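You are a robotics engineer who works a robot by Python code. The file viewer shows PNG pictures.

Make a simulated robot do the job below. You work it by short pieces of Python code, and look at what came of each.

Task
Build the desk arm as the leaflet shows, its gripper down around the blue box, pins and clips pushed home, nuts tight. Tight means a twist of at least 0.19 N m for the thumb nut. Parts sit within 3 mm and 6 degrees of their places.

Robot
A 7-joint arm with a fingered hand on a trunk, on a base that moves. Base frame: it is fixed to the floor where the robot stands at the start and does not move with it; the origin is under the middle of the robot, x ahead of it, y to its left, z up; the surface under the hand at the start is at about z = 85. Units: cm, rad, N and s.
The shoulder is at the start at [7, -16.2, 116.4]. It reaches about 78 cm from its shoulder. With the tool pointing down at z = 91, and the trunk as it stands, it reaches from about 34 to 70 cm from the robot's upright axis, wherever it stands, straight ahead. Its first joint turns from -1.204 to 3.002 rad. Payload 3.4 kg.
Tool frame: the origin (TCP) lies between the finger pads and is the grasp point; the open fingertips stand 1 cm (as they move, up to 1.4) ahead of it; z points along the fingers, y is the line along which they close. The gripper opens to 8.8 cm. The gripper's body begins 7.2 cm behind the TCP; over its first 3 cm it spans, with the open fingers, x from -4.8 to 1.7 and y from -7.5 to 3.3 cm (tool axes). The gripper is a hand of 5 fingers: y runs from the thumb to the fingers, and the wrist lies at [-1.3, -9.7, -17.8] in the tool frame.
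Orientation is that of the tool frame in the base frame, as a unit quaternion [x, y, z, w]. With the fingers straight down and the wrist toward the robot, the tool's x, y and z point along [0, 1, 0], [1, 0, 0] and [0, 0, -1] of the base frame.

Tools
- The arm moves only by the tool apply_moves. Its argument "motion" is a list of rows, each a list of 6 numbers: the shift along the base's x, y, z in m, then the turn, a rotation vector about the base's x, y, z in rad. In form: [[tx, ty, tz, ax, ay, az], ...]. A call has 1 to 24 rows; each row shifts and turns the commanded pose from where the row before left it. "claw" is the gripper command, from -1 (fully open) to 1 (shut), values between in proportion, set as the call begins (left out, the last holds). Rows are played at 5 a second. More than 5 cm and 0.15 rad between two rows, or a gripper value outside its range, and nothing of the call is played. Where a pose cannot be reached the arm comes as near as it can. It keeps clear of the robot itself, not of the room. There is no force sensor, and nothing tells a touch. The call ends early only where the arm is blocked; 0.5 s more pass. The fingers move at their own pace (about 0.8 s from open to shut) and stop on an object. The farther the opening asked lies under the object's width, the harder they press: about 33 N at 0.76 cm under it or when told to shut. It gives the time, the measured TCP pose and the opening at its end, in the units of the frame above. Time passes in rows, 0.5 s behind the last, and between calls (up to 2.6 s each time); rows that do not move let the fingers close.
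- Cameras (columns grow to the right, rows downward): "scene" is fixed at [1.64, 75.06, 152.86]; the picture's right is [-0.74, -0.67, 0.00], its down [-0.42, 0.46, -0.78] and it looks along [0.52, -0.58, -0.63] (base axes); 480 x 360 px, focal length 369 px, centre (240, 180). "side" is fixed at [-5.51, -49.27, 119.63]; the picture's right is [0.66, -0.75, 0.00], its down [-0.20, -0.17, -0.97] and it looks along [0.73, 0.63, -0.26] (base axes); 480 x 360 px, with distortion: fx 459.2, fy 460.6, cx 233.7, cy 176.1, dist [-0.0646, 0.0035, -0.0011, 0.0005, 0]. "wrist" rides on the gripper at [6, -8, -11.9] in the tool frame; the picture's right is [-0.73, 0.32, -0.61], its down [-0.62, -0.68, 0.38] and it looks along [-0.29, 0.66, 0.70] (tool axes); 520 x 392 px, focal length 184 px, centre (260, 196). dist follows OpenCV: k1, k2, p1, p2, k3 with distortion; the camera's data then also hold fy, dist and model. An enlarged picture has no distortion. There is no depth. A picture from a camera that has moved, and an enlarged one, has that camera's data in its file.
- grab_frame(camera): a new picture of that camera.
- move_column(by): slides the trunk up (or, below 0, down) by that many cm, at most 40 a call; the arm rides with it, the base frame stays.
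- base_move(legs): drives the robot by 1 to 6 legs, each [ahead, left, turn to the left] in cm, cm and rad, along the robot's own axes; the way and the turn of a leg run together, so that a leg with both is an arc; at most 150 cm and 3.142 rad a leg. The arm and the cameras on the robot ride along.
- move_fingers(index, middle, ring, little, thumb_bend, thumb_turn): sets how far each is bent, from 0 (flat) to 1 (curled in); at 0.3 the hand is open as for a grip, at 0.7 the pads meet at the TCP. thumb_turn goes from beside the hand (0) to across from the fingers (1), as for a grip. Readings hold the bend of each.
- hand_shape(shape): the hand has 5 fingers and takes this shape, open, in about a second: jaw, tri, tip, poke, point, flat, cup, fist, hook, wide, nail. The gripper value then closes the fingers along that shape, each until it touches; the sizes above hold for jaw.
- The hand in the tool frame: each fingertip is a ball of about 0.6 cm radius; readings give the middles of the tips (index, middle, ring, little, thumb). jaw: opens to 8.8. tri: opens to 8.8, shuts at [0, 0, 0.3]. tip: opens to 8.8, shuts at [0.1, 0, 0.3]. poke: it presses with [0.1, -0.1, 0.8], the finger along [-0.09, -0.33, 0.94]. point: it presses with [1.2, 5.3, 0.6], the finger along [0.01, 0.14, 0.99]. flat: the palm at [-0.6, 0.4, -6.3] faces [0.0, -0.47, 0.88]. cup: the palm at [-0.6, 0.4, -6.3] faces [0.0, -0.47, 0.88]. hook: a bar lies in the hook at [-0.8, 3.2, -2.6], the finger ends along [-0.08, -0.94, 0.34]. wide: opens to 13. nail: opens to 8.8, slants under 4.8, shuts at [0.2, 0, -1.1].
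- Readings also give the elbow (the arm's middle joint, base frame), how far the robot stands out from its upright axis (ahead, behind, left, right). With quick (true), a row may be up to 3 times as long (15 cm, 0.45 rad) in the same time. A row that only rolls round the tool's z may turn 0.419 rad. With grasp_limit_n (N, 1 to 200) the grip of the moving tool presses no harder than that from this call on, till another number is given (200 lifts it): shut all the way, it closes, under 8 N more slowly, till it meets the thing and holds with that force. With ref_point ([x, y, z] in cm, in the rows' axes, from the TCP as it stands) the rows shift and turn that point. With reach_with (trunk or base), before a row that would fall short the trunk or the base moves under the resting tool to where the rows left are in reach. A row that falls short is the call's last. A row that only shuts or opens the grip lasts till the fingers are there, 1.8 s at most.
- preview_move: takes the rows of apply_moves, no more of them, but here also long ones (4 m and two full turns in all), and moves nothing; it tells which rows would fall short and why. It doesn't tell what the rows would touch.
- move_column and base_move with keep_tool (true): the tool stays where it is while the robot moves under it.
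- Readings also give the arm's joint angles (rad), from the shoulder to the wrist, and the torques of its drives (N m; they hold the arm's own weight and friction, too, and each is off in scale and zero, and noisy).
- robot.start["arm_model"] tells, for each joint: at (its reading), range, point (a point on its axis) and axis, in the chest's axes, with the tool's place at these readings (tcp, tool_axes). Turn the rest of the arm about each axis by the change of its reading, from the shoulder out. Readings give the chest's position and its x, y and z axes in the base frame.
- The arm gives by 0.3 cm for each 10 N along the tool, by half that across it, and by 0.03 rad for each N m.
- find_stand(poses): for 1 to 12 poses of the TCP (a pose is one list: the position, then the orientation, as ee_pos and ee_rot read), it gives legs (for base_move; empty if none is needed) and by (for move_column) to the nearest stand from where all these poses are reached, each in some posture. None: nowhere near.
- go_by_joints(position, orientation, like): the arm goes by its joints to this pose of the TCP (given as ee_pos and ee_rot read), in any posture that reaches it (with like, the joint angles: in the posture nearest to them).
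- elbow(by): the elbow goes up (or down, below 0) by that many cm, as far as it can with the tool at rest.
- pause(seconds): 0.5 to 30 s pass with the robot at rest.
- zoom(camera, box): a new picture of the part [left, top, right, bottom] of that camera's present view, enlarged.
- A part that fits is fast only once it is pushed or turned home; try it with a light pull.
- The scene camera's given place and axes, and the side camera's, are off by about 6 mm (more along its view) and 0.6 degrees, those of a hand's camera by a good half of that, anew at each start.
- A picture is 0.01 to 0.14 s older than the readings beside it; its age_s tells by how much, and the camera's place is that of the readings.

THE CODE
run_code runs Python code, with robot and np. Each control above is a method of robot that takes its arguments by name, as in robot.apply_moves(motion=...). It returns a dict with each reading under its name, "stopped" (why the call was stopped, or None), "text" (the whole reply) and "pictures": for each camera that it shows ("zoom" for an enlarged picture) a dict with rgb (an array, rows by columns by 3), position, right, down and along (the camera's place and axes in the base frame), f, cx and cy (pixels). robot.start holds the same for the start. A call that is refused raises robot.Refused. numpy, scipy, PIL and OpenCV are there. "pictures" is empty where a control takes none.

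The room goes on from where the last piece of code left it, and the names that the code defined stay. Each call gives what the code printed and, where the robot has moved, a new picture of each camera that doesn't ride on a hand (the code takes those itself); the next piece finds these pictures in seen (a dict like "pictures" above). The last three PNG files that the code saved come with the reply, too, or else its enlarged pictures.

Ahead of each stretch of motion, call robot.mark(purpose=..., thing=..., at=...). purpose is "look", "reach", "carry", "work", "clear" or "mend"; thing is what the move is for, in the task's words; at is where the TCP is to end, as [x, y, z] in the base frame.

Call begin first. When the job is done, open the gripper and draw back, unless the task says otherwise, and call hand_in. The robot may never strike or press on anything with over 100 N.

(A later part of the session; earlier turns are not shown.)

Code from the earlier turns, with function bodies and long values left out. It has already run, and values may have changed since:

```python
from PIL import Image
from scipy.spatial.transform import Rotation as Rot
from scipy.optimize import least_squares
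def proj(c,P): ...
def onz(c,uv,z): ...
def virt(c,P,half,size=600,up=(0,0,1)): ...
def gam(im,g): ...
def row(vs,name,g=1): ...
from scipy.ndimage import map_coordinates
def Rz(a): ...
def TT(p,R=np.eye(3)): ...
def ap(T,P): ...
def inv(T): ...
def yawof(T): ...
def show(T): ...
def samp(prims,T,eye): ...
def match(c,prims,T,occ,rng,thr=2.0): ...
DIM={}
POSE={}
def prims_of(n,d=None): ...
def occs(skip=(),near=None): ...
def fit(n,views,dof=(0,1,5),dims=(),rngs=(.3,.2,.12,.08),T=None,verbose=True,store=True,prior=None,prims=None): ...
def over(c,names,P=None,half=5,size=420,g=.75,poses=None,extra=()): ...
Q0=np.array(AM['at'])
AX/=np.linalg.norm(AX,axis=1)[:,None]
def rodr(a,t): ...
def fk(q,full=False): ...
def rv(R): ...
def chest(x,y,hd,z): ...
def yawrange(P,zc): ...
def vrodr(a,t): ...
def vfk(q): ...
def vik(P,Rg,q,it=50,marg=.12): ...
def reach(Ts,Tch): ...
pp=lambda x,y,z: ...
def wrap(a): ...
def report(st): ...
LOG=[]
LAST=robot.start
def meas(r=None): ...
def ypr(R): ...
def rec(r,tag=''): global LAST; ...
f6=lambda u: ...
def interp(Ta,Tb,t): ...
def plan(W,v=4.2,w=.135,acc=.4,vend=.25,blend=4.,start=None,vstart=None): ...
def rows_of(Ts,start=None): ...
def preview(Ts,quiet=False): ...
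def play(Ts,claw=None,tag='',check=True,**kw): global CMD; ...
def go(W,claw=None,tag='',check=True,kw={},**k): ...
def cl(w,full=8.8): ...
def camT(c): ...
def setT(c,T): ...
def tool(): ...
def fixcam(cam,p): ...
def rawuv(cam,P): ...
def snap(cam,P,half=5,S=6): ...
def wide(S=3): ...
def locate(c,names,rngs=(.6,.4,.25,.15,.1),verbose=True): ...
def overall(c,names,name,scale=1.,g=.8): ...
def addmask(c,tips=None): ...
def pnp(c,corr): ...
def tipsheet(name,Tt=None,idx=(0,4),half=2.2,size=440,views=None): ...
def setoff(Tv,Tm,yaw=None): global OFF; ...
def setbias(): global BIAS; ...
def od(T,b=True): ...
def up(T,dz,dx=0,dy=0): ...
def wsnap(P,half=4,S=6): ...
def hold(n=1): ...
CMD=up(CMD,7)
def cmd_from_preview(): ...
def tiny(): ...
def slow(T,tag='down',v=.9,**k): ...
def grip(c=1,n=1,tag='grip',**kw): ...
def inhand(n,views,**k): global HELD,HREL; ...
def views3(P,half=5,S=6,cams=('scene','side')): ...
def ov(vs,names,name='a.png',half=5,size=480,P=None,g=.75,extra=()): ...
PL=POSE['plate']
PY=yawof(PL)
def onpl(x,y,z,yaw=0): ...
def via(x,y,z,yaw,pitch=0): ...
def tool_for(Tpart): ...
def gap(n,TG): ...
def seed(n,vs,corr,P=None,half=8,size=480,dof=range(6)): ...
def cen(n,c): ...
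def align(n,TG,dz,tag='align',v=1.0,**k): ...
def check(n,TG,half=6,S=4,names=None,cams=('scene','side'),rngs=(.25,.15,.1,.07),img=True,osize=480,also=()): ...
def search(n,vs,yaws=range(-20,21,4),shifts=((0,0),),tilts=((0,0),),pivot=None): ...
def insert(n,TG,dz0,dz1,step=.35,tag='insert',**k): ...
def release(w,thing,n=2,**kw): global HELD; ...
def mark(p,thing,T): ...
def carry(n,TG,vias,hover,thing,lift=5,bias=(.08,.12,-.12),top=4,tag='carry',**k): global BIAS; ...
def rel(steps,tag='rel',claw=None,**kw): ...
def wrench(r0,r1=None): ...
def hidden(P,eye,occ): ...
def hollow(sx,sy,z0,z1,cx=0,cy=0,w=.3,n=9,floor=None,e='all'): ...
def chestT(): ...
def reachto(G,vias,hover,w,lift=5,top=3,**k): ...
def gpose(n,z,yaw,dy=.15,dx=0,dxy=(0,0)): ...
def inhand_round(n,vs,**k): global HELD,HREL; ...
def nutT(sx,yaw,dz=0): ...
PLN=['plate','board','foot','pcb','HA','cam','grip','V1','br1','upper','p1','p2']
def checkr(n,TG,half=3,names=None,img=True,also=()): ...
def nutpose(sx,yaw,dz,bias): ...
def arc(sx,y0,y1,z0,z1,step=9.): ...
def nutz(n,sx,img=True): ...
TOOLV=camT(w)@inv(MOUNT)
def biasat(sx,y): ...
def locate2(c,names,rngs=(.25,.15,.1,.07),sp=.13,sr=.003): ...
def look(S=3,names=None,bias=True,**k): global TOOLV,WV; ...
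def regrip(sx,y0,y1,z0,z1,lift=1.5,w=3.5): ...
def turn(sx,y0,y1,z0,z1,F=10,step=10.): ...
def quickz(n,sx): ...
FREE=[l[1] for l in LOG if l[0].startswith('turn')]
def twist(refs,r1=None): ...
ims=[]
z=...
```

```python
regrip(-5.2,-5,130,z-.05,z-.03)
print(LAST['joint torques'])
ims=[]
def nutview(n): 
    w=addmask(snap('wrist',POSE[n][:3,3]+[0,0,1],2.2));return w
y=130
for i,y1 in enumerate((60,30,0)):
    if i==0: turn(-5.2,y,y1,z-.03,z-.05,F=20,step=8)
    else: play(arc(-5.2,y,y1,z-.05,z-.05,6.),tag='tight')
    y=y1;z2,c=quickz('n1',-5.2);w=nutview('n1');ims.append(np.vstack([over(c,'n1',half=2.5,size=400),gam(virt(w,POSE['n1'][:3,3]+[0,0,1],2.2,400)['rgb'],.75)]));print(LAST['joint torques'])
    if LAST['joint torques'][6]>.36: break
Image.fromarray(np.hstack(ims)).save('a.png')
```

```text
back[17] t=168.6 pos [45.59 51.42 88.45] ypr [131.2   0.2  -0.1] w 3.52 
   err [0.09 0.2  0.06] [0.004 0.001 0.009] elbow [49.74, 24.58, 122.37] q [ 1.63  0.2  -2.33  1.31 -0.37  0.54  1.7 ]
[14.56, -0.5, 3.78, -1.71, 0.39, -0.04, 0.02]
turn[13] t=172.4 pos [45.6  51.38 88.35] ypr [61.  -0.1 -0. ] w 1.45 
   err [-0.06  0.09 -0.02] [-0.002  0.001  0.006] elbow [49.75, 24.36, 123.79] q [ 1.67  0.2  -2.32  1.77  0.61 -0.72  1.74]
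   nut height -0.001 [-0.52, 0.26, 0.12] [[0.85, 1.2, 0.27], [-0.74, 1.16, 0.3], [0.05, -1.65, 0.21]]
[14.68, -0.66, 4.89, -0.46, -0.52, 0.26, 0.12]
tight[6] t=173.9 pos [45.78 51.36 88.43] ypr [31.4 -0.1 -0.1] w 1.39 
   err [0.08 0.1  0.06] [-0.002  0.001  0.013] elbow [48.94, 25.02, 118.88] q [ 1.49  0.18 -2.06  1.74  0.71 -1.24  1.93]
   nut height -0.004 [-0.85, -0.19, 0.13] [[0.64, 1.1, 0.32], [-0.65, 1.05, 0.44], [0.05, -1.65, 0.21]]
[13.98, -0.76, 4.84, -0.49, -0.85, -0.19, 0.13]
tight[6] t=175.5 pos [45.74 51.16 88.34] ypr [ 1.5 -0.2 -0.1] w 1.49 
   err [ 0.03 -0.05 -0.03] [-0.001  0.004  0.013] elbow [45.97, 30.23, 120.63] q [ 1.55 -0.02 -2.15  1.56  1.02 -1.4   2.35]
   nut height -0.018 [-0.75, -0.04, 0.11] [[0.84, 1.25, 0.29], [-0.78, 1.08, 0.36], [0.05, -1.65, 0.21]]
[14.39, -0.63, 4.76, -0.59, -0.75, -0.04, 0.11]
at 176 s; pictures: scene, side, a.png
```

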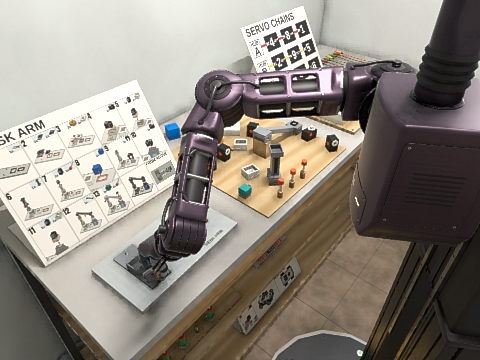

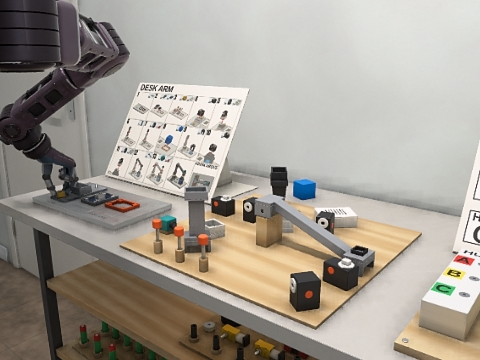

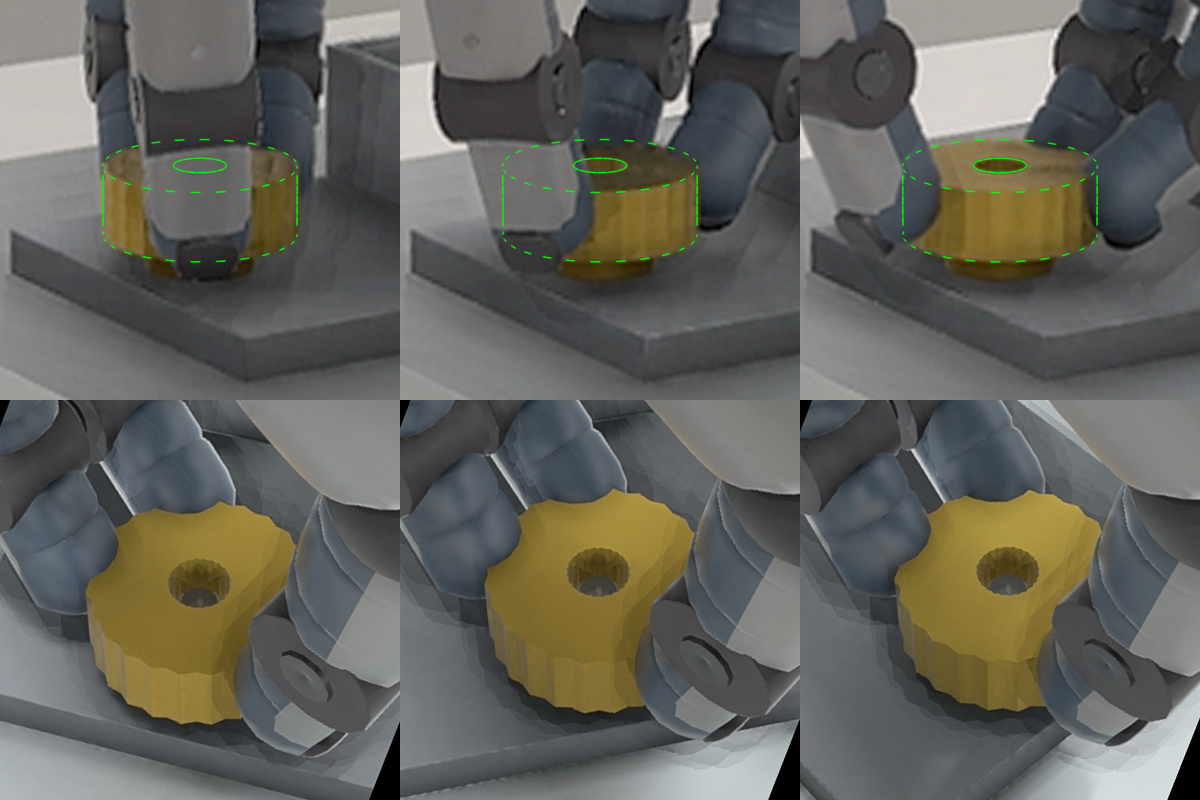

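```python
z=-.018
def tighten(n,sx,z,ya,ys,F=20,stop=.36):
    ims=[];y=ya
    for i,y1 in enumerate(ys):
        if i==0: turn(sx,y,y1,z-.03,z-.05,F=F,step=8)
        else: play(arc(sx,y,y1,z-.05,z-.05,6.),tag='tight')
        y=y1;z2,c=quickz(n,sx);w=nutview(n);ims.append(np.vstack([over(c,n,half=2.5,size=360),gam(virt(w,POSE[n][:3,3]+[0,0,1],2.2,360)['rgb'],.75)]));print('  ',LAST['joint torques'])
        if LAST['joint torques'][6]>stop: break
    Image.fromarray(np.hstack(ims)).save('a.png');return y,z2
regrip(-5.2,0,130,z-.05,z-.03)
y,z=tighten('n1',-5.2,z,130,(80,40,0))
```

```text
back[17] t=180.3 pos [45.51 51.21 88.33] ypr [131.3   0.2  -0.1] w 3.59 
   err [ 0.01 -0.01 -0.03] [0.004 0.001 0.011] elbow [49.43, 25.36, 123.23] q [ 1.66  0.16 -2.41  1.31 -0.21  0.52  1.58]
turn[11] t=183.5 pos [45.53 51.29 88.31] ypr [80.9 -0.1 -0.1] w 1.33 
   err [-0.09  0.   -0.03] [-0.002 -0.002  0.004] elbow [49.33, 25.12, 126.43] q [ 1.75  0.15 -2.49  1.69  0.43 -0.34  1.72]
   nut height -0.026 [-0.3, -0.57, -0.01] [[0.76, 1.24, 0.28], [-1.01, 1.07, 0.32], [-0.14, -1.58, 0.19]]
   [15.33, 1.63, 3.8, -2.68, -0.3, -0.57, -0.01]
tight[8] t=185.6 pos [45.68 51.34 88.12] ypr [41.1  0.3 -0.1] w 1.23 
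   err [-0.01  0.07 -0.22] [ 0.002 -0.005  0.007] elbow [49.77, 23.99, 119.44] q [ 1.5   0.22 -2.1   1.74  0.64 -1.1   1.83]
   nut height -0.038 [-0.53, -0.14, 0.06] [[0.77, 1.09, 0.34], [-0.51, 1.15, 0.33], [-0.4, -1.6, 0.23]]
   [14.39, 0.37, 4.34, -0.48, -0.53, -0.14, 0.06]
tight[8] t=187.6 pos [45.85 51.05 88.27] ypr [ 1.4  0.2 -0.2] w 1.19 
   err [ 0.14 -0.16 -0.07] [-0.004 -0.004  0.012] elbow [45.52, 30.22, 120.76] q [ 1.55 -0.02 -2.17  1.56  1.02 -1.4   2.35]
   nut height -0.035 [-1.29, 0.34, 0.45] [[0.8, 1.21, 0.33], [-0.74, 1.12, 0.36], [-0.53, -1.57, 0.25]]
   [15.38, -2.01, 6.31, -1.74, -1.29, 0.34, 0.45]
at 188 s; pictures: scene, side, a.png
```

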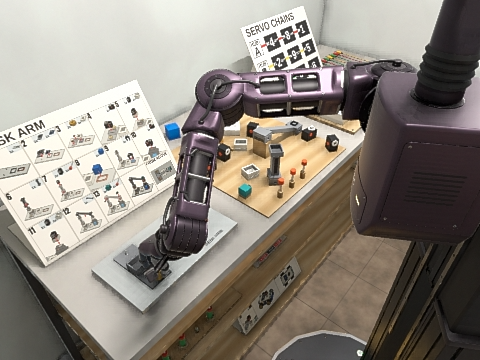

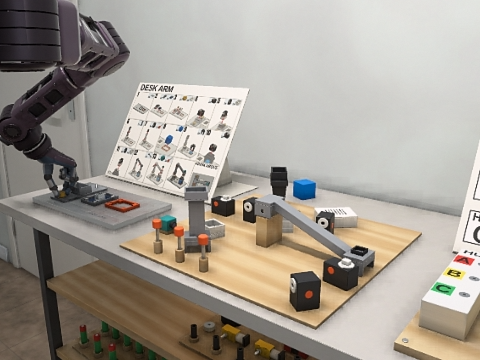

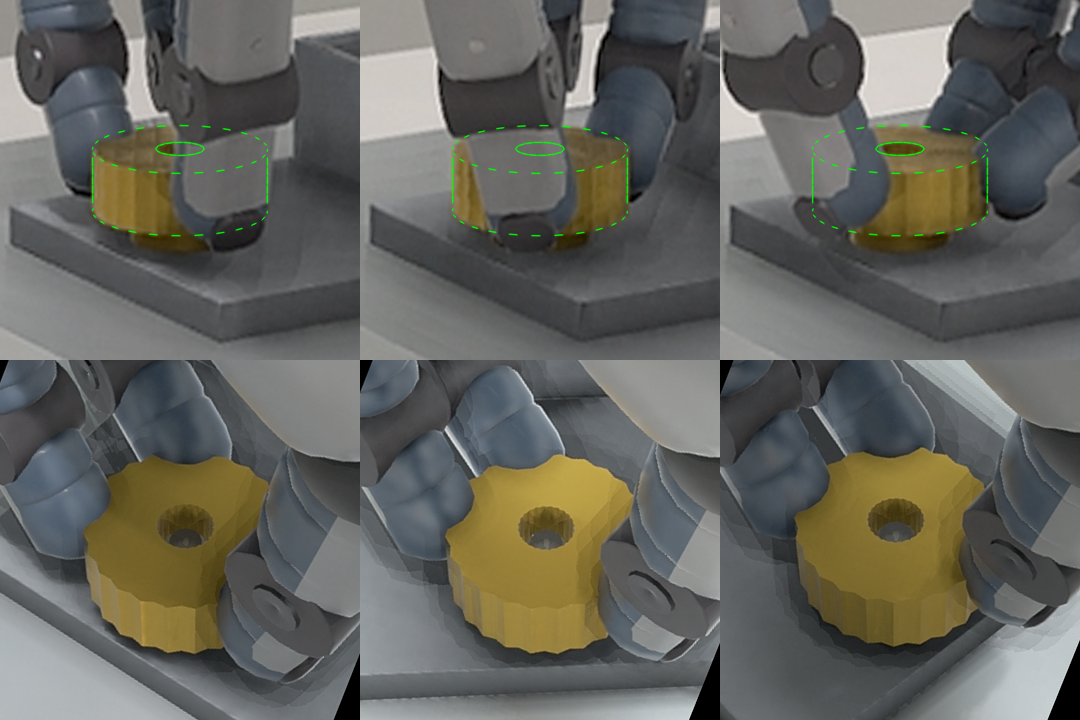

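```python
REF0=[l[1] for l in LOG if l[0].startswith(('turn','tight')) and abs(ypr(meas(l[1])[:3,:3])[0])<6][:-1]
for r in REF0: print(r['joint torques'],twist(REF0,r))
print('now',twist(REF0))
q=np.array(LAST['joint angles']);T,ax,pt=fk(q,True);print(np.c_[np.cross(ax,T[:3,3]-pt)/100,ax][4:])
```

```text
[12.92, -0.21, 3.78, -1.27, -0.53, -0.22, 0.14] (array([-0.6, -0.6,  2.8]), array([-0.01,  0.05,  0.06]))
[13.1, -1.77, 3.81, -0.43, -0.25, 0.28, 0.06] (array([ 2. , -0.9,  2.8]), array([-0.  ,  0.02, -0.01]))
[15.46, -0.24, 4.33, -1.56, -1.02, -0.31, 0.12] (array([-1.1, -1.3, -1.2]), array([-0.03,  0.02, -0.06]))
[14.26, -1.54, 4.82, -1.25, -0.77, 0.02, 0.09] (array([ 0.8, -2. , -0.1]), array([ 0.03,  0.04, -0.03]))
[14.27, 0.36, 4.04, -1.15, -0.36, -0.39, 0.03] (array([-0.1,  1. , -0.2]), array([ 0.01, -0.07, -0.02]))
[15.08, -0.83, 4.77, -1.93, -0.86, -0.33, 0.16] (array([-0.6, -1.6, -1.5]), array([0.05, 0.01, 0.06]))
[14.15, 1.97, 2.48, -1.29, 0.0, -1.49, -0.03] (array([-1.8,  6. , -1.4]), array([ 0.01, -0.01,  0.05]))
[14.35, -0.03, 4.44, -1.07, -0.39, -0.21, 0.06] (array([ 0.5,  0.3, -0.5]), array([ 0.01, -0.08,  0.  ]))
[14.39, -0.63, 4.76, -0.59, -0.75, -0.04, 0.11] (array([ 1.1, -0.9, -0.8]), array([-0.07,  0.03, -0.06]))
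now (array([ 0.9, -5.7, -1.5]), array([-0.  ,  0.05,  0.24]))
[[-0.17  -0.053 -0.073 -0.017  0.827 -0.562]
 [-0.036  0.189 -0.063  0.852  0.306  0.425]
 [ 0.024  0.02   0.007  0.513 -0.325 -0.794]]
at 188 s; pictures: none, as the robot has not moved
```

```python
def phase(n):
    global TOOLV
    TOOLV=tool();w=wsnap(POSE[n][:3,3]+[0,0,1],2.2);T=fit(n,[w],dof=(0,1),rngs=(.25,.12,.08),verbose=False,store=False)
    im=w['rgb'].astype(float);th=np.radians(np.arange(0,360,1.));rr=np.linspace(1.0,1.35,36)
    Pn=np.stack([np.outer(np.cos(th),rr),np.outer(np.sin(th),rr),np.full((360,36),DIM['nut']['h'])],-1)+T[:3,3]
    uv=proj(w,Pn.reshape(-1,3))-.5;S=np.stack([map_coordinates(im[...,k],[uv[:,1],uv[:,0]],order=1) for k in range(3)],-1).reshape(360,36,3)
    g=np.linalg.norm(np.diff(S,axis=1),axis=2);r=rr[g.argmax(1)]+.005
    ye=(S[:,:8,0]-S[:,:8,2]).min(1)>35;ok=ye&(abs(r-1.2)<.08)&(g.max(1)>2.5);d=r-np.convolve(np.r_[r[-7:],r,r[:7]],np.ones(15)/15,'valid')
    sp={k:np.sum(np.clip(d[ok],-.04,.04)*np.exp(1j*k*th[ok])) for k in range(18,32)};k=max(sp,key=lambda k:abs(sp[k]))
    print('   knurl k',k,'amp %.2f'%abs(sp[24]),'phase %.1f of 15'%(np.degrees(np.angle(sp[24]))/24%15),'n',ok.sum());return w
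phase('n1')
play([CMD.copy()]+arc(-5.2,0,50,z-.05,z-.05,12.),claw=cl(3.4),tag='back');phase('n1')
y=50;ims=[]
for i,y1 in enumerate((38,28,18,8,0)):
    if i==0: turn(-5.2,y,y1,z-.05,z-.05,F=28,step=6)
    else: play(arc(-5.2,y,y1,z-.05,z-.05,6.),tag='tight')
    y=y1;w=phase('n1');ims.append(gam(virt(w,POSE['n1'][:3,3]+[0,0,1],2.2,320)['rgb'],.75));print('  ',LAST['joint torques'],[LAST['fingertips'][i] for i in(0,1,4)],twist(REF0))
    if LAST['joint torques'][6]>.55: break
Image.fromarray(np.hstack(ims)).save('a.png')
```

```text
knurl k 24 amp 1.64 phase 6.2 of 15 n 208
back[7] t=190.3 pos [45.59 51.42 88.29] ypr [51.3  0.1 -0.1] w 3.50 
   err [-0.09  0.14 -0.03] [ 0.001 -0.003  0.011] elbow [50.31, 22.66, 119.57] q [ 1.5   0.26 -2.1   1.76  0.62 -0.98  1.67]
   knurl k 23 amp 0.17 phase 2.1 of 15 n 46
turn[6] t=194.0 pos [45.89 51.04 88.37] ypr [39.2 -0.2 -0.2] w 1.13 
   err [ 0.19 -0.23  0.05] [-0.004 -0.     0.009] elbow [49.63, 23.81, 118.48] q [ 1.46  0.23 -2.05  1.74  0.65 -1.15  1.8 ]
   knurl k 28 amp 0.22 phase 7.5 of 15 n 54
   [16.47, -2.36, 7.65, -0.1, -1.82, 0.76, 0.32] [[0.68, 2.07, 0.26], [-0.87, 0.06, -0.3], [-0.12, -0.56, 0.07]] (array([ 2.2, -6.1, -5.3]), array([-0.14,  0.07, -0.07]))
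tight[3] t=194.9 pos [45.86 51.04 88.4 ] ypr [29.5 -0.1 -0.6] w 1.02 
   err [ 0.15 -0.21  0.08] [-0.009 -0.004  0.014] elbow [48.91, 24.82, 118.46] q [ 1.46  0.18 -2.04  1.73  0.7  -1.28  1.93]
   knurl k 31 amp 0.07 phase 0.6 of 15 n 48
   [16.15, -2.09, 7.36, -1.17, -1.76, 0.34, 0.33] [[0.71, 1.95, 0.3], [-0.74, 0.07, -0.28], [-0.27, -0.57, 0.09]] (array([ 0.6, -6. , -4.1]), array([-0.04,  0.08,  0.03]))
tight[3] t=195.9 pos [46.19 50.94 88.63] ypr [19.   0.5 -0.5] w 0.73 
   err [ 0.48 -0.3   0.31] [-0.005 -0.011  0.005] elbow [47.83, 27.21, 119.61] q [ 1.51  0.11 -2.09  1.68  0.8  -1.34  2.1 ]
   knurl k 19 amp 0.27 phase 10.5 of 15 n 24
   [11.27, -6.85, 7.05, 1.59, -0.5, 2.24, 0.21] [[0.61, 1.13, 0.18], [-0.88, 0.31, -0.2], [-0.08, 0.22, -0.07]] (array([ 9.3, -8.3,  3.3]), array([ 0.04,  0.06, -0.09]))
tight[3] t=197.0 pos [46.11 50.95 88.75] ypr [ 8.9  0.5 -0.4] w 0.52 
   err [ 0.4  -0.28  0.43] [-0.005 -0.009  0.004] elbow [46.59, 29.34, 121.39] q [ 1.57  0.01 -2.17  1.61  0.96 -1.35  2.28]
   knurl k 20 amp 0.29 phase 13.7 of 15 n 26
   [11.52, -6.42, 7.07, 0.49, -0.68, 2.4, 0.25] [[0.61, 1.01, 0.18], [-0.71, 0.34, -0.11], [-0.14, 0.26, 0.07]] (array([  7.6, -10.1,   5.8]), array([ 0.05,  0.02, -0.03]))
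tight[3] t=197.9 pos [46.05 51.02 88.75] ypr [ 1.3  0.4 -0.1] w 0.50 
   err [ 0.34 -0.19  0.43] [-0.001 -0.007  0.011] elbow [45.91, 30.26, 121.21] q [ 1.58 -0.02 -2.17  1.57  1.04 -1.4   2.35]
   knurl k 30 amp 0.15 phase 0.4 of 15 n 37
   [11.46, -4.89, 6.26, -0.43, -0.98, 1.89, 0.23] [[0.76, 1.19, 0.35], [-0.9, 0.58, 0.04], [-0.2, 0.29, -0.11]] (array([ 4.2, -9.5,  6.9]), array([ 0.03,  0.09, -0.04]))
at 198 s; pictures: scene, side, a.png
```

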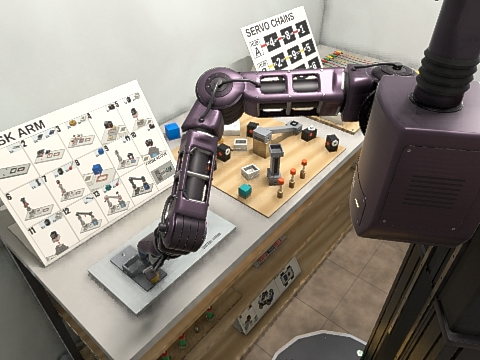

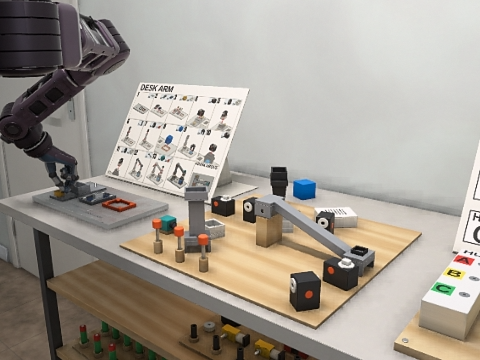

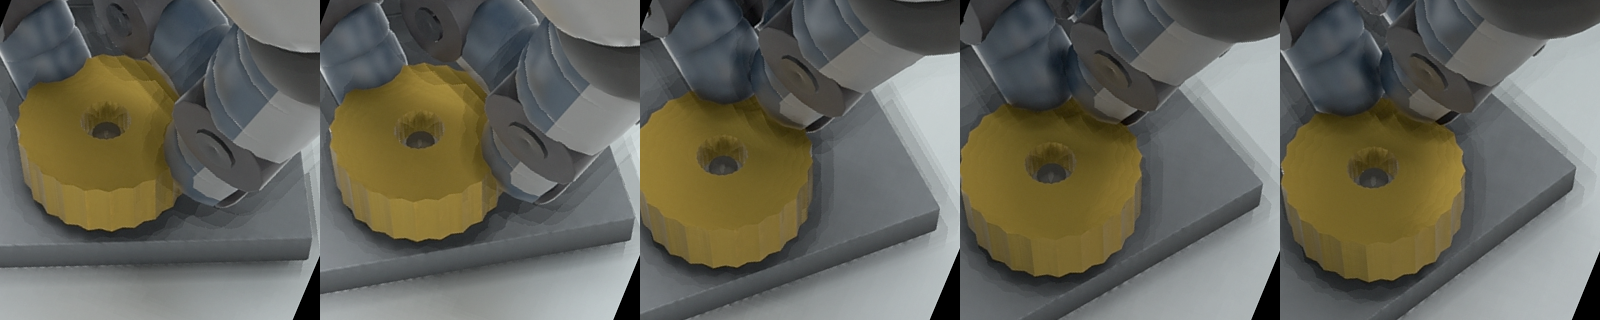

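```python
robot.mark(purpose='mend',thing='thumb nut',at=list(map(float,up(CMD,2)[:3,3])))
play([up(CMD,.6),up(CMD,1.4),up(CMD,2.2)],tag='lift');grip(cl(3.6),tag='open')
ASM=['plate','foot','pcb','n1']
def fitgroup(names,views,dof=(0,1,5),rngs=(.3,.2,.12,.08),T0=None):
    """move a rigid group by fitting all its parts together"""
    global PL,PY
    c0=POSE[names[0]][:3,3].copy();dof=list(dof);P0={n:POSE[n].copy() for n in names}
    def D(x):
        y=np.zeros(6);y[dof]=x;return TT(c0+y[:3],Rot.from_rotvec(y[3:]).as_matrix())@TT(-c0)
    x=np.zeros(len(dof)) if T0 is None else np.array(T0,float)
    for rg in rngs:
        for n in names: POSE[n]=D(x)@P0[n]
        M={(i,n):match(c,prims_of(n),POSE[n],occs((n,)),rg,thr=3) for i,c in enumerate(views) for n in names};M={k:m for k,m in M.items() if len(m[0])>3}
        Ps={(i,n):ap(inv(D(x)),samp(prims_of(n),POSE[n],views[i]['position'])[0][m[0]]) for (i,n),m in M.items()}
        f=lambda x:np.concatenate([((proj(views[i],ap(D(x),Ps[i,n]))-m[1])*m[2]).sum(1)/m[3] for (i,n),m in M.items()])
        s=least_squares(f,x,loss='cauchy',f_scale=max(.02,rg/4));x=s.x
    for n in names: POSE[n]=D(x)@P0[n]
    PL=POSE['plate'];PY=yawof(PL);print('group moved',np.round(x,3),'n',len(s.fun),'med %.3f'%np.median(abs(s.fun)),'plate',show(PL))
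def plateviews(): return [snap('scene',PL[:3,3]+[0,0,2],17),snap('side',PL[:3,3]+[0,0,5],17)]
pv=plateviews();vv=[virt(c,PL[:3,3],18,800) for c in pv];row(vv,'a.png')
```

```text
lift[3] t=199.7 pos [45.55 51.3  90.63] ypr [ 1.5  0.1 -0.1] w 0.00 
   err [-0.16  0.09  0.11] [-0.001 -0.001  0.013] elbow [45.52, 30.58, 123.34] q [ 1.62 -0.03 -2.17  1.6   1.08 -1.39  2.37]
open[1] t=200.9 pos [45.55 51.31 90.63] ypr [ 1.5  0.1 -0.1] w 3.51 
   err [-0.16  0.1   0.11] [-0.001 -0.001  0.013] elbow [45.91, 30.48, 123.26] q [ 1.62 -0.03 -2.17  1.6   1.08 -1.39  2.37]
   tips [[0.78, 2.36, 0.31], [-0.73, 2.47, 0.28], [-0.02, -2.57, 0.29]]
at 201 s; pictures: scene, side, a.png
```

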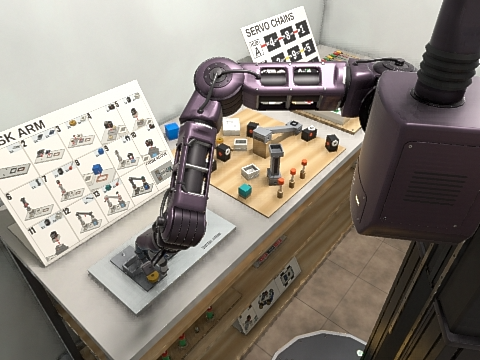

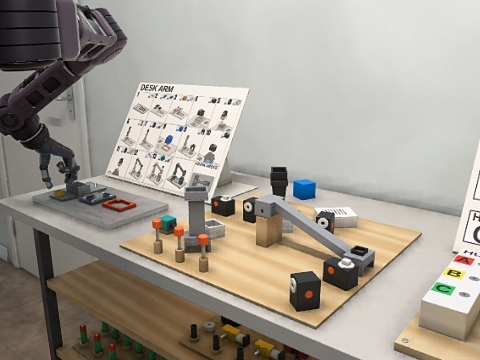

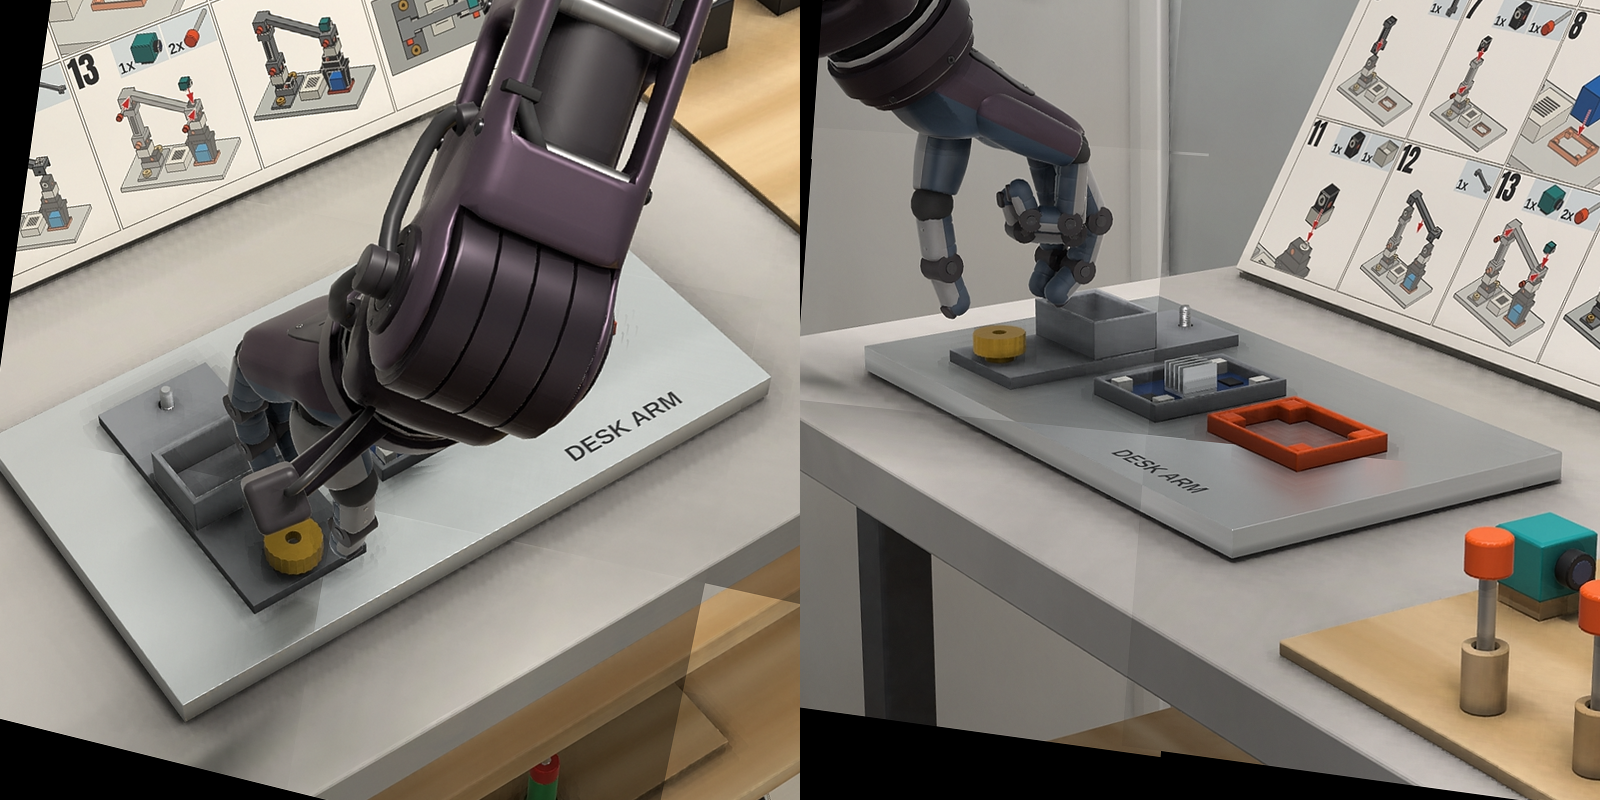

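```python
a=onz(vv[0],(184,702),86.33);b=onz(vv[0],(770,378),86.33);print(a,b,ap(PL,[-8.5,15.5,0]),ap(PL,[-8.5,-15.5,0]))
ya=np.arctan2(*(a-b)[1::-1])-np.pi/2;cn=(a+b)/2+Rz(ya)@[8.5,0,0]
fitgroup(ASM,pv,T0=[cn[0]-PL[0,3],cn[1]-PL[1,3],ya-np.radians(PY)])
for n,T in (('foot',onpl(0,8.12,-.06,180)),('pcb',onpl(0,0,0))): fit(n,pv,dof=range(6),rngs=(.15,.1,.07));gap(n,T)
fit('n1',pv,dof=range(5),rngs=(.15,.1,.07));print(ap(inv(PL),POSE['n1'][:3,3]))
for l in LOG[-12:]: print(l[0],l[1]['time'],l[1]['joint angles'],l[1]['joint torques'])
ov(pv,ASM,half=12,size=600,P=ap(PL,[0,3,1]))
```

```text
[42.725 58.578 86.33 ] [43.854 27.794 86.33 ] [42.131 57.542 86.328] [44.402 26.625 86.328]
group moved [-0.011  0.84  -0.033] n 1063 med 0.018 plate [51.73 43.55 86.33] yaw 2.3 up(0.000 0.000)
foot [51.46 51.66 86.24] yaw -177.1 up(-0.001 -0.004) {} n [151, 157] med 0.012
   off target: xyz [-0.053  0.002 -0.025] rot deg [-0.2   0.07  0.54]
pcb [51.79 43.58 86.32] yaw 2.5 up(0.002 0.001) {} n [76, 93] med 0.024
   off target: xyz [ 0.06   0.033 -0.009] rot deg [-0.06  0.1   0.23]
n1 [46.18 51.44 86.85] yaw -1.9 up(0.012 -0.005) {} n [59, 63] med 0.010
[-5.225  8.112  0.518]
back[17] 180.3 [1.658, 0.164, -2.414, 1.307, -0.206, 0.524, 1.58] [14.68, 0.42, 3.58, -1.7, 0.28, -0.13, 0.01]
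turn[11] 183.5 [1.751, 0.15, -2.494, 1.693, 0.428, -0.339, 1.721] [15.33, 1.63, 3.8, -2.68, -0.3, -0.57, -0.01]
tight[8] 185.6 [1.499, 0.215, -2.105, 1.745, 0.644, -1.101, 1.829] [14.39, 0.37, 4.34, -0.48, -0.53, -0.14, 0.06]
tight[8] 187.6 [1.55, -0.023, -2.166, 1.557, 1.016, -1.401, 2.354] [15.38, -2.01, 6.31, -1.74, -1.29, 0.34, 0.45]
back[7] 190.3 [1.501, 0.262, -2.101, 1.756, 0.618, -0.976, 1.669] [14.01, -0.27, 4.05, -0.63, -0.33, -0.11, 0.03]
turn[6] 194.0 [1.464, 0.23, -2.053, 1.744, 0.649, -1.152, 1.803] [16.47, -2.36, 7.65, -0.1, -1.82, 0.76, 0.32]
tight[3] 194.9 [1.464, 0.185, -2.037, 1.726, 0.702, -1.279, 1.932] [16.15, -2.09, 7.36, -1.17, -1.76, 0.34, 0.33]
tight[3] 195.9 [1.511, 0.108, -2.089, 1.676, 0.805, -1.342, 2.103] [11.27, -6.85, 7.05, 1.59, -0.5, 2.24, 0.21]
tight[3] 197.0 [1.573, 0.014, -2.173, 1.614, 0.955, -1.351, 2.276] [11.52, -6.42, 7.07, 0.49, -0.68, 2.4, 0.25]
tight[3] 197.9 [1.578, -0.023, -2.168, 1.567, 1.038, -1.4, 2.354] [11.46, -4.89, 6.26, -0.43, -0.98, 1.89, 0.23]
lift[3] 199.7 [1.621, -0.03, -2.175, 1.595, 1.077, -1.389, 2.365] [13.56, -0.2, 3.83, -1.07, -0.34, -0.37, 0.06]
open[1] 200.9 [1.621, -0.03, -2.175, 1.595, 1.077, -1.389, 2.365] [13.61, 0.11, 3.82, -1.09, -0.38, -0.35, 0.04]
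at 201 s; pictures: a.png
```

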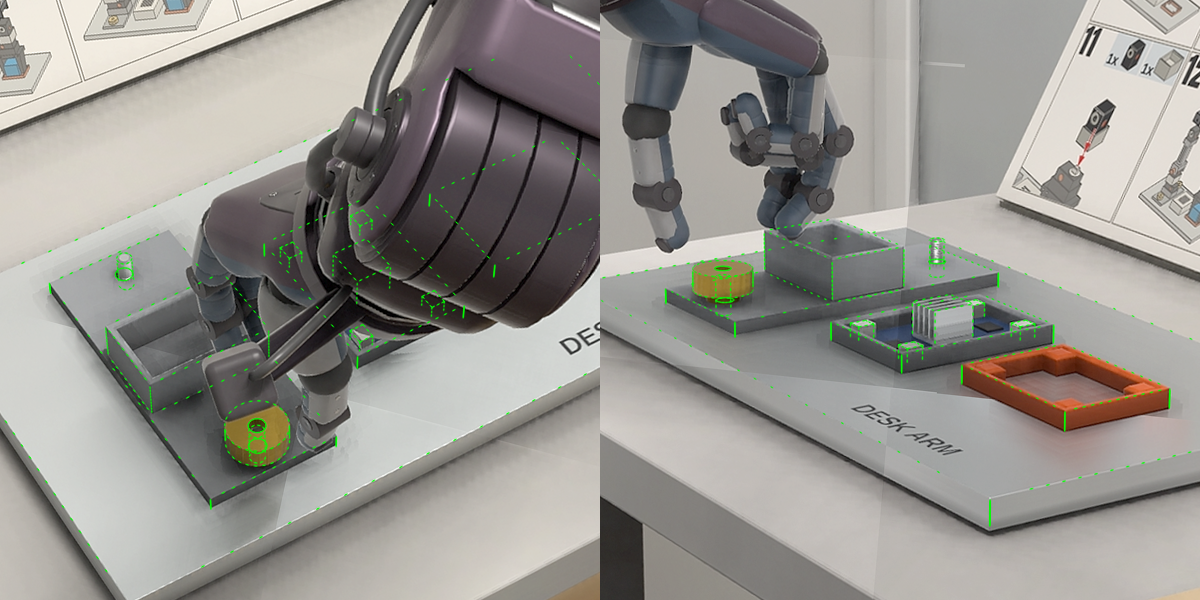

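```python
def phase(n,show_=True):
    w=wsnap(POSE[n][:3,3]+[0,0,1],2.2);T=fit(n,[w],dof=(0,1),rngs=(.3,.2,.12,.08),verbose=False,store=False)
    im=gam(w['rgb'],.6).astype(float);th=np.radians(np.arange(0,360,1.));rr=np.linspace(1.0,1.35,36)
    Pn=np.stack([np.outer(np.cos(th),rr),np.outer(np.sin(th),rr),np.full((360,36),DIM['nut']['h'])],-1)+T[:3,3]
    uv=proj(w,Pn.reshape(-1,3))-.5;S=np.stack([map_coordinates(im[...,k],[uv[:,1],uv[:,0]],order=1) for k in range(3)],-1).reshape(360,36,3)
    g=np.linalg.norm(S[:,2:]-S[:,:-2],axis=2);r=rr[1:-1][g.argmax(1)]
    ye=(S[:,:8,0]-S[:,:8,2]).min(1)>25;ok=ye&(abs(r-1.19)<.08)&(g.max(1)>3);d=r-np.convolve(np.r_[r[-7:],r,r[:7]],np.ones(15)/15,'valid')
    sp=np.sum(np.clip(d[ok],-.04,.04)*np.exp(24j*th[ok]))
    print('   knurl amp %.2f'%abs(sp),'phase %.1f of 15'%(np.degrees(np.angle(sp))/24%15),'n',ok.sum(),'nut in hand',np.round(ap(inv(TOOLV),T[:3,3]),2));return w
z=-.035
robot.mark(purpose='work',thing='thumb nut',at=list(map(float,nutpose(-5.2,0,z,(0,0,0))[:3,3])))
go([nutpose(-5.2,60,z+1.8,biasat(0,60)),nutpose(-5.2,60,z-.08,biasat(0,60))],v=1.,w=.14,blend=.5,vend=.3,tag='back')
look(names=PLN);w=phase('n1');print(LAST['joint torques']);RA=LAST
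Image.fromarray(gam(virt(w,POSE['n1'][:3,3]+[0,0,1],3,400)['rgb'],.7)).save('a.png')
```

```text
back[11] t=203.6 pos [45.97 52.35 88.24] ypr [61.  -0.3 -0.3] w 3.53 
   err [ 0.08  0.04 -0.05] [-0.007 -0.002  0.006] elbow [50.32, 23.36, 121.05] q [ 1.57  0.24 -2.19  1.7   0.65 -0.77  1.56]
locate: n 196 med 0.028 d [-0.08  0.02  0.13] [ 0.003  0.005 -0.002]
tool [46.31 51.48 88.23] [60.25 -0.25  0.03] bias [-0.    0.05  0.08] [-0.004  0.003  0.004]
   knurl amp 2.91 phase 4.8 of 15 n 331 nut in hand [ 0.03 -0.14  1.38]
[13.23, -0.72, 4.29, -0.65, -0.24, 0.05, 0.0]
at 204 s; pictures: scene, side, a.png
```

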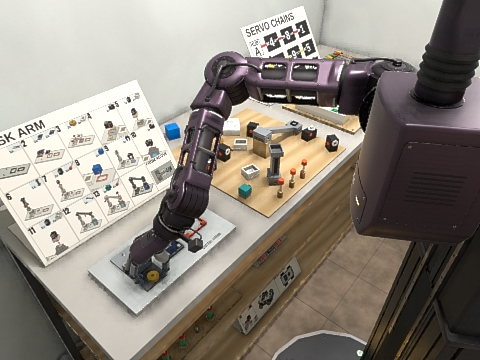

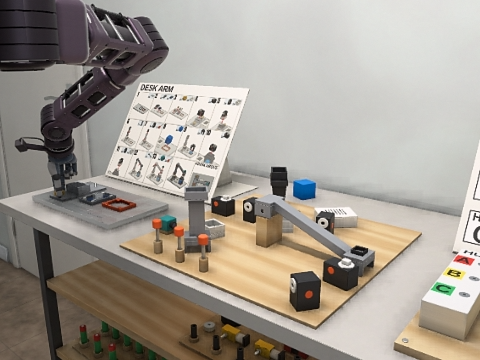

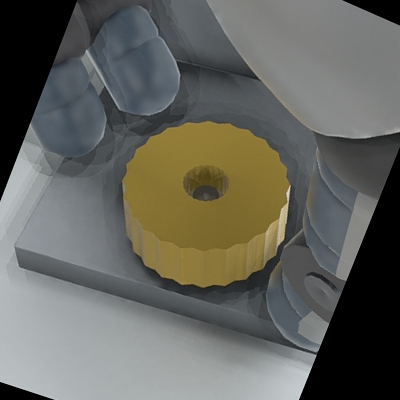

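```python
def greg(q):
    R=np.eye(3);Rs=[];ax=[]
    for i in range(7): ax.append(R@AX[i]);R=R@rodr(AX[i],q[i]-Q0[i]);Rs.append(R)
    Y=np.zeros((7,21+7))
    for j in range(7):
        for k in range(j,7): Y[j,3*k:3*k+3]=np.cross([0,0,1.],ax[j])@Rs[k]
        Y[j,21+j]=1
    return Y
def fitgrav():
    global GP,GS,GSD
    S=[l[1] for l in LOG if l[0].split('[')[0] in('reach','back','pre','carry','down','base','col','align','tri','lift','open','hover')]
    Y=np.array([greg(r['joint angles']) for r in S]);t=np.array([r['joint torques'] for r in S]);GS=np.ones(7);sd=np.array([.5,.5,.3,.2,.08,.08,.03])
    for it in range(6):
        Aa=(Y*GS[None,:,None]/sd[None,:,None]).reshape(-1,28);GP=np.linalg.lstsq(np.vstack([Aa,np.eye(28)*.02]),np.r_[(t/sd).ravel(),np.zeros(28)],rcond=None)[0]
        e=t-Y@GP*GS;sd=np.maximum(e.std(0),.02)
    GSD=sd;print(len(S),'resid',np.round(sd,2))
fitgrav()
def FT(r=None,msd=(.1,.1,1.),at=(0,0,0)):
    r=r or LAST;q=np.array(r['joint angles']);T,ax,pt=fk(q,True);Rc=np.array(r['chest axes']).T
    J=np.c_[np.cross(ax,ap(T,at)-pt)/100@Rc.T,ax@Rc.T];dt=np.array(r['joint torques'])-greg(q)@GP;w=1/GSD
    Aa=np.vstack([J*w[:,None],np.diag(np.r_[.03,.03,.03,1/np.array(msd)])]);x=np.linalg.lstsq(Aa,np.r_[-dt*w,np.zeros(6)],rcond=None)[0];return 'F %s M %s'%(np.round(x[:3],1),np.round(x[3:],2))
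for l in LOG[-19:]: print(l[0],l[1]['time'],FT(l[1],at=(0,-.14,.3)))
ZC=-.2
def biasat(sx,y): return np.array([-.02,np.interp(y,[0,150],[.04,.2]),-.16-ZC])
y=60;ims=[]
play([nutpose(-5.2,60,z-.04,biasat(0,60))],tag='down');grip(1,grasp_limit_n=20);print(FT(at=(0,-.14,.3)))
for y1 in (52,44,36,28):
    play(arc(-5.2,y,y1,z-.04,z-.04,5.),tag='tight');y=y1;TOOLV=tool();w=phase('n1');ims.append(gam(virt(w,POSE['n1'][:3,3]+[0,0,1],2.2,320)['rgb'],.75));ft=LAST['fingertips']
    print('  ',[ft[i] for i in(0,1,4)],FT(at=(0,-.14,.3)),LAST['joint torques'][6])
    if ft[1][1]<.8 or ft[0][1]<.8 or ft[4][1]>-1.25 or LAST['joint torques'][6]>.5: break
Image.fromarray(np.hstack(ims)).save('a.png')
```

```text
33 resid [0.35 0.38 0.17 0.3  0.1  0.08 0.03]
back[20] 157.5 F [ 0.6 -0.3 -0.2] M [ 0.02 -0.01 -0.07]
turn[22] 163.3 F [ 0.6 -0.9 -1.2] M [-0.   -0.07 -0.01]
back[17] 168.6 F [ 0.3 -0.3  0.5] M [ 0.02 -0.04 -0.06]
turn[13] 172.4 F [ 1.2 -1.2 -1.2] M [-0.05 -0.04 -0.04]
tight[6] 173.9 F [-0.7 -2.1  0.8] M [-0.01  0.07  0.05]
tight[6] 175.5 F [ 0.4 -2.2 -0.6] M [-0.04 -0.   -0.05]
back[17] 180.3 F [-0.2 -0.2  0.4] M [-0.03 -0.02 -0.02]
turn[11] 183.5 F [-2.5 -0.8 -1.6] M [-0.03 -0.04 -0.04]
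tight[8] 185.6 F [-1.  -0.5  0.6] M [-0.05 -0.07 -0.05]
tight[8] 187.6 F [ 0.6 -6.8 -1.7] M [0.01 0.04 0.23]
back[7] 190.3 F [-0.8 -0.6  1.7] M [ 0.01 -0.04 -0.03]
turn[6] 194.0 F [-0.1 -8.  -2.4] M [-0.07  0.04 -0.03]
tight[3] 194.9 F [-1.1 -7.4 -2.4] M [0.03 0.05 0.07]
tight[3] 195.9 F [ 8.2 -9.3  4.2] M [ 0.08  0.06 -0.1 ]
tight[3] 197.0 F [  7.2 -10.9   5.9] M [ 0.05  0.03 -0.07]
tight[3] 197.9 F [  4.1 -10.4   6.7] M [ 0.04  0.1  -0.06]
lift[3] 199.7 F [ 0.2 -0.2  0.5] M [0.01 0.02 0.02]
open[1] 200.9 F [-0.1 -0.3  0.6] M [ 0.   -0.   -0.01]
back[11] 203.6 F [ 0.2 -1.2  2.1] M [ 0.04  0.01 -0.05]
down[1] t=204.1 pos [45.94 52.36 87.93] ypr [61.  -0.2 -0.2] w 3.53 
   err [ 0.05  0.02 -0.2 ] [-0.004 -0.001  0.006] elbow [49.84, 23.58, 121.08] q [ 1.56  0.24 -2.19  1.7   0.65 -0.77  1.56]
grip[1] t=205.8 pos [45.91 52.32 87.9 ] ypr [61.  -0.2 -0.2] w 1.37 
   err [ 0.02 -0.02 -0.23] [-0.004 -0.001  0.006] elbow [50.3, 23.49, 121.07] q [ 1.56  0.24 -2.19  1.7   0.65 -0.77  1.56]
   tips [[0.94, 1.09, 0.27], [-0.79, 1.1, 0.35], [-0.07, -1.69, 0.23]]
F [-0.7 -0.5 -1.7] M [-0.04 -0.01 -0.  ]
tight[3] t=207.3 pos [45.9  52.36 87.93] ypr [53.4 -0.   0. ] w 1.21 
   err [-0.01  0.02 -0.2 ] [0.    0.    0.013] elbow [49.91, 23.58, 120.25] q [ 1.53  0.22 -2.15  1.7   0.64 -0.89  1.66]
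   knurl amp 1.62 phase 5.8 of 15 n 261 nut in hand [ 0.07 -0.25  0.95]
   [[0.91, 0.98, 0.24], [-0.85, 1.14, 0.36], [-0.14, -1.73, 0.17]] F [-0.6 -3.3 -0.4] M [0.04 0.02 0.02] 0.11
tight[3] t=208.2 pos [45.94 52.36 87.95] ypr [45.3 -0.  -0.3] w 1.21 
   err [ 0.02  0.03 -0.18] [-0.003 -0.003  0.011] elbow [49.32, 24.26, 118.97] q [ 1.48  0.21 -2.08  1.69  0.65 -1.04  1.73]
   knurl amp 2.34 phase 4.4 of 15 n 257 nut in hand [ 0.02 -0.28  0.97]
   [[0.7, 1.12, 0.27], [-0.87, 1.08, 0.33], [-0.35, -1.73, 0.13]] F [ 1.7 -3.  -1.5] M [0.03 0.06 0.15] 0.26
tight[3] t=209.2 pos [46.05 52.34 88.11] ypr [37.6 -0.1 -0.1] w 1.10 
   err [ 0.12  0.02 -0.02] [-0.002  0.001  0.017] elbow [49.02, 25.02, 118.59] q [ 1.45  0.19 -2.05  1.67  0.66 -1.14  1.81]
   knurl amp 1.99 phase 4.9 of 15 n 269 nut in hand [ 0.08 -0.23  1.13]
   [[0.79, 1.04, 0.31], [-0.87, 1.08, 0.33], [-0.35, -1.73, 0.13]] F [ 0.4 -5.  -1.2] M [-0.02  0.    0.15] 0.35
tight[3] t=210.1 pos [46.17 52.22 88.14] ypr [29.6 -0.3 -0. ] w 1.04 
   err [ 0.23 -0.09  0.01] [-0.002  0.004  0.016] elbow [48.58, 25.65, 118.09] q [ 1.43  0.16 -2.02  1.65  0.69 -1.25  1.9 ]
   knurl amp 1.85 phase 2.7 of 15 n 235 nut in hand [ 0.13 -0.23  1.16]
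   [[1.01, 1.04, 0.32], [-0.67, 1.0, 0.32], [0.19, -1.63, 0.32]] F [ 1.7 -6.1 -0.7] M [0.05 0.07 0.2 ] 0.38
at 210 s; pictures: scene, side, a.png
```

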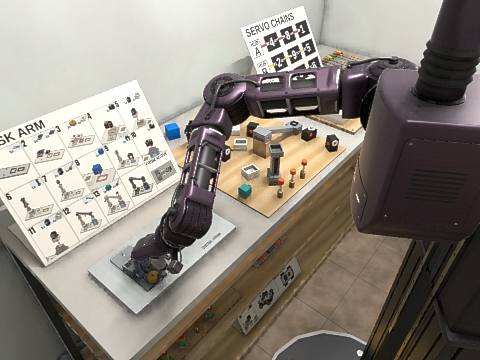

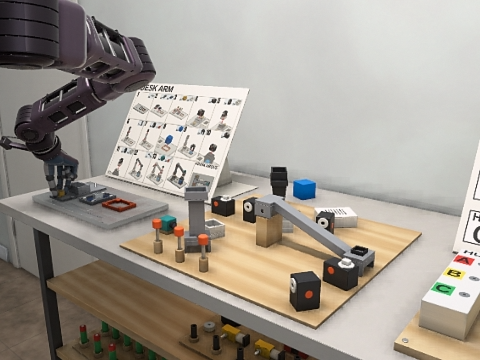

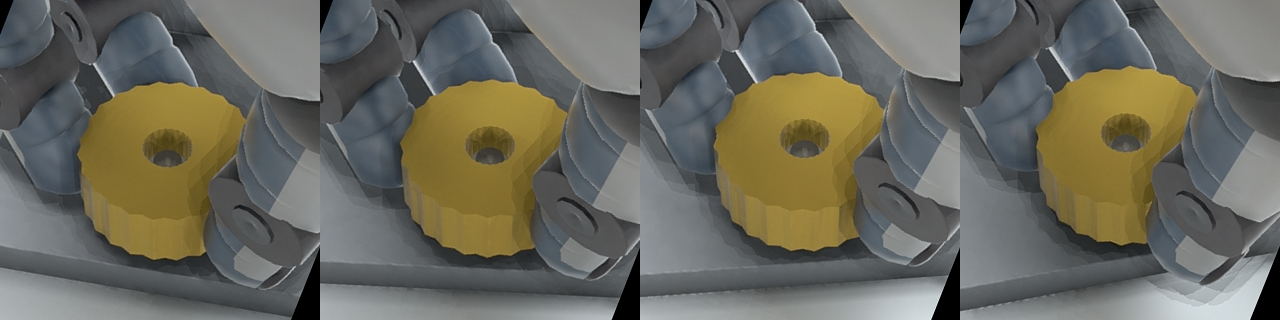

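```python
ims=[]
for y1 in (20,12,4):
    play(arc(-5.2,y,y1,z-.04,z-.04,5.),tag='tight');y=y1;TOOLV=tool();w=phase('n1');ims.append(gam(virt(w,POSE['n1'][:3,3]+[0,0,1],2.2,320)['rgb'],.75));ft=LAST['fingertips']
    print('  ',[ft[i] for i in(0,1,4)],FT(at=(0,-.14,.3)),LAST['joint torques'][6])
    if ft[1][1]<.8 or ft[0][1]<.8 or ft[4][1]>-1.25 or LAST['joint torques'][6]>.55: break
Image.fromarray(np.hstack(ims)).save('a.png')
```

```text
tight[3] t=211.2 pos [46.01 52.64 88.12] ypr [21.8 -0.2 -0.1] w 1.18 
   err [ 0.07  0.34 -0.01] [-0.003  0.002  0.019] elbow [47.69, 26.85, 117.99] q [ 1.44  0.12 -2.02  1.62  0.75 -1.33  2.  ]
   knurl amp 0.32 phase 6.6 of 15 n 63 nut in hand [-0.1  -0.58  1.14]
   [[0.72, 0.97, 0.3], [-0.71, 1.13, 0.28], [-0.03, -1.7, 0.31]] F [ 2.1  3.4 -2.4] M [0.06 0.05 0.19] 0.06
tight[3] t=212.3 pos [46.15 52.82 88.24] ypr [13.4  0.2 -0.3] w 0.35 
   err [0.2  0.53 0.11] [-0.004 -0.005  0.012] elbow [46.68, 28.94, 119.28] q [ 1.5   0.04 -2.09  1.57  0.87 -1.36  2.15]
   knurl amp 0.24 phase 7.1 of 15 n 36 nut in hand [-0.27 -0.34  1.26]
   [[0.72, 0.15, 0.06], [-0.96, 0.51, 0.25], [1.42, 0.72, -0.52]] F [7.5 5.1 2. ] M [ 0.   -0.07  0.09] -0.08
at 212 s; pictures: scene, side, a.png
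```

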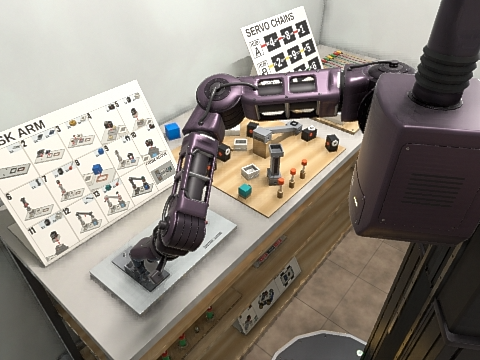

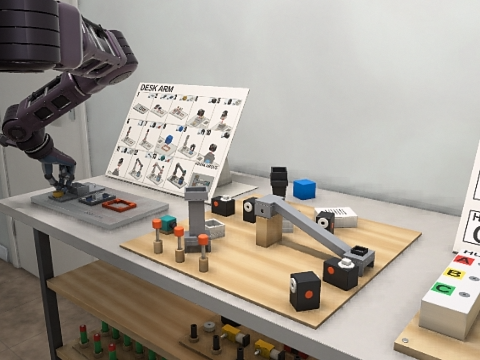

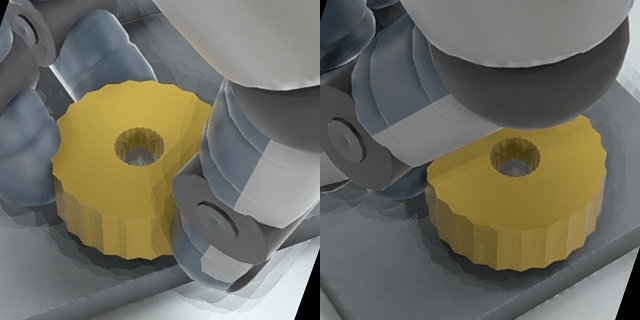

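```python
robot.mark(purpose='clear',thing='thumb nut',at=list(map(float,up(CMD,2.6)[:3,3])))
play([up(CMD,.6),up(CMD,1.6),up(CMD,2.6)],tag='lift');grip(cl(3.8),tag='open')
PYold=PY;pv=plateviews()
def findplate(pv,names=None,span=1.2):
    names=names or ASM;P0={n:POSE[n].copy() for n in names};best=None
    for dx in (-span/2,0,span/2):
        for dy in (-span/2,0,span/2):
            for n in names: POSE[n]=P0[n].copy()
            import io,contextlib
            with contextlib.redirect_stdout(io.StringIO()): fitgroup(names,pv,T0=[dx,dy,0],rngs=(.5,.35,.2,.1))
            sc=0
            for c in pv:
                for n in names:
                    idx,uv,nn,k=match(c,prims_of(n),POSE[n],occs((n,)),.1)
                    if len(idx): sc+=(abs(((proj(c,samp(prims_of(n),POSE[n],c['position'])[0][idx])-uv)*nn).sum(1)/k)<.03).sum()
            if best is None or sc>best[0]: best=(sc,{n:POSE[n].copy() for n in names})
    POSE.update(best[1]);print('score',best[0]);fitgroup(names,pv,rngs=(.1,.07))
findplate(pv);look(names=PLN);w=phase('n1');print('plate turned',PY-PYold)
ov(pv,ASM,half=12,size=500,P=ap(PL,[0,3,1]))
```

```text
lift[3] t=214.1 pos [45.77 52.59 90.73] ypr [13.5  0.1 -0.3] w 0.01 
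   err [-0.18  0.3   0.  ] [-0.004 -0.002  0.014] elbow [46.54, 29.19, 122.82] q [ 1.62  0.02 -2.15  1.63  0.97 -1.32  2.2 ]
open[1] t=215.3 pos [45.77 52.56 90.71] ypr [13.5  0.1 -0.3] w 3.80 
   err [-0.18  0.27 -0.02] [-0.004 -0.002  0.014] elbow [46.82, 29.46, 122.67] q [ 1.62  0.02 -2.15  1.63  0.97 -1.32  2.2 ]
   tips [[0.72, 2.52, 0.28], [-0.65, 2.55, 0.31], [0.0, -2.58, 0.19]]
score 811
group moved [-0.002 -0.005  0.   ] n 1075 med 0.015 plate [51.33 43.30 86.33] yaw 4.0 up(0.000 0.000)
locate: n 292 med 0.008 d [ 0.12 -0.04  0.01] [ 0.001  0.003 -0.003]
tool [46.32 51.63 90.59] [12.63 -0.08 -0.14] bias [-0.05  0.23 -0.01] [-0.003  0.001  0.011]
   knurl amp 2.24 phase 3.8 of 15 n 240 nut in hand [-0.43 -0.86  3.74]
plate turned 1.7137071570764264
at 215 s; pictures: scene, side, a.png
```

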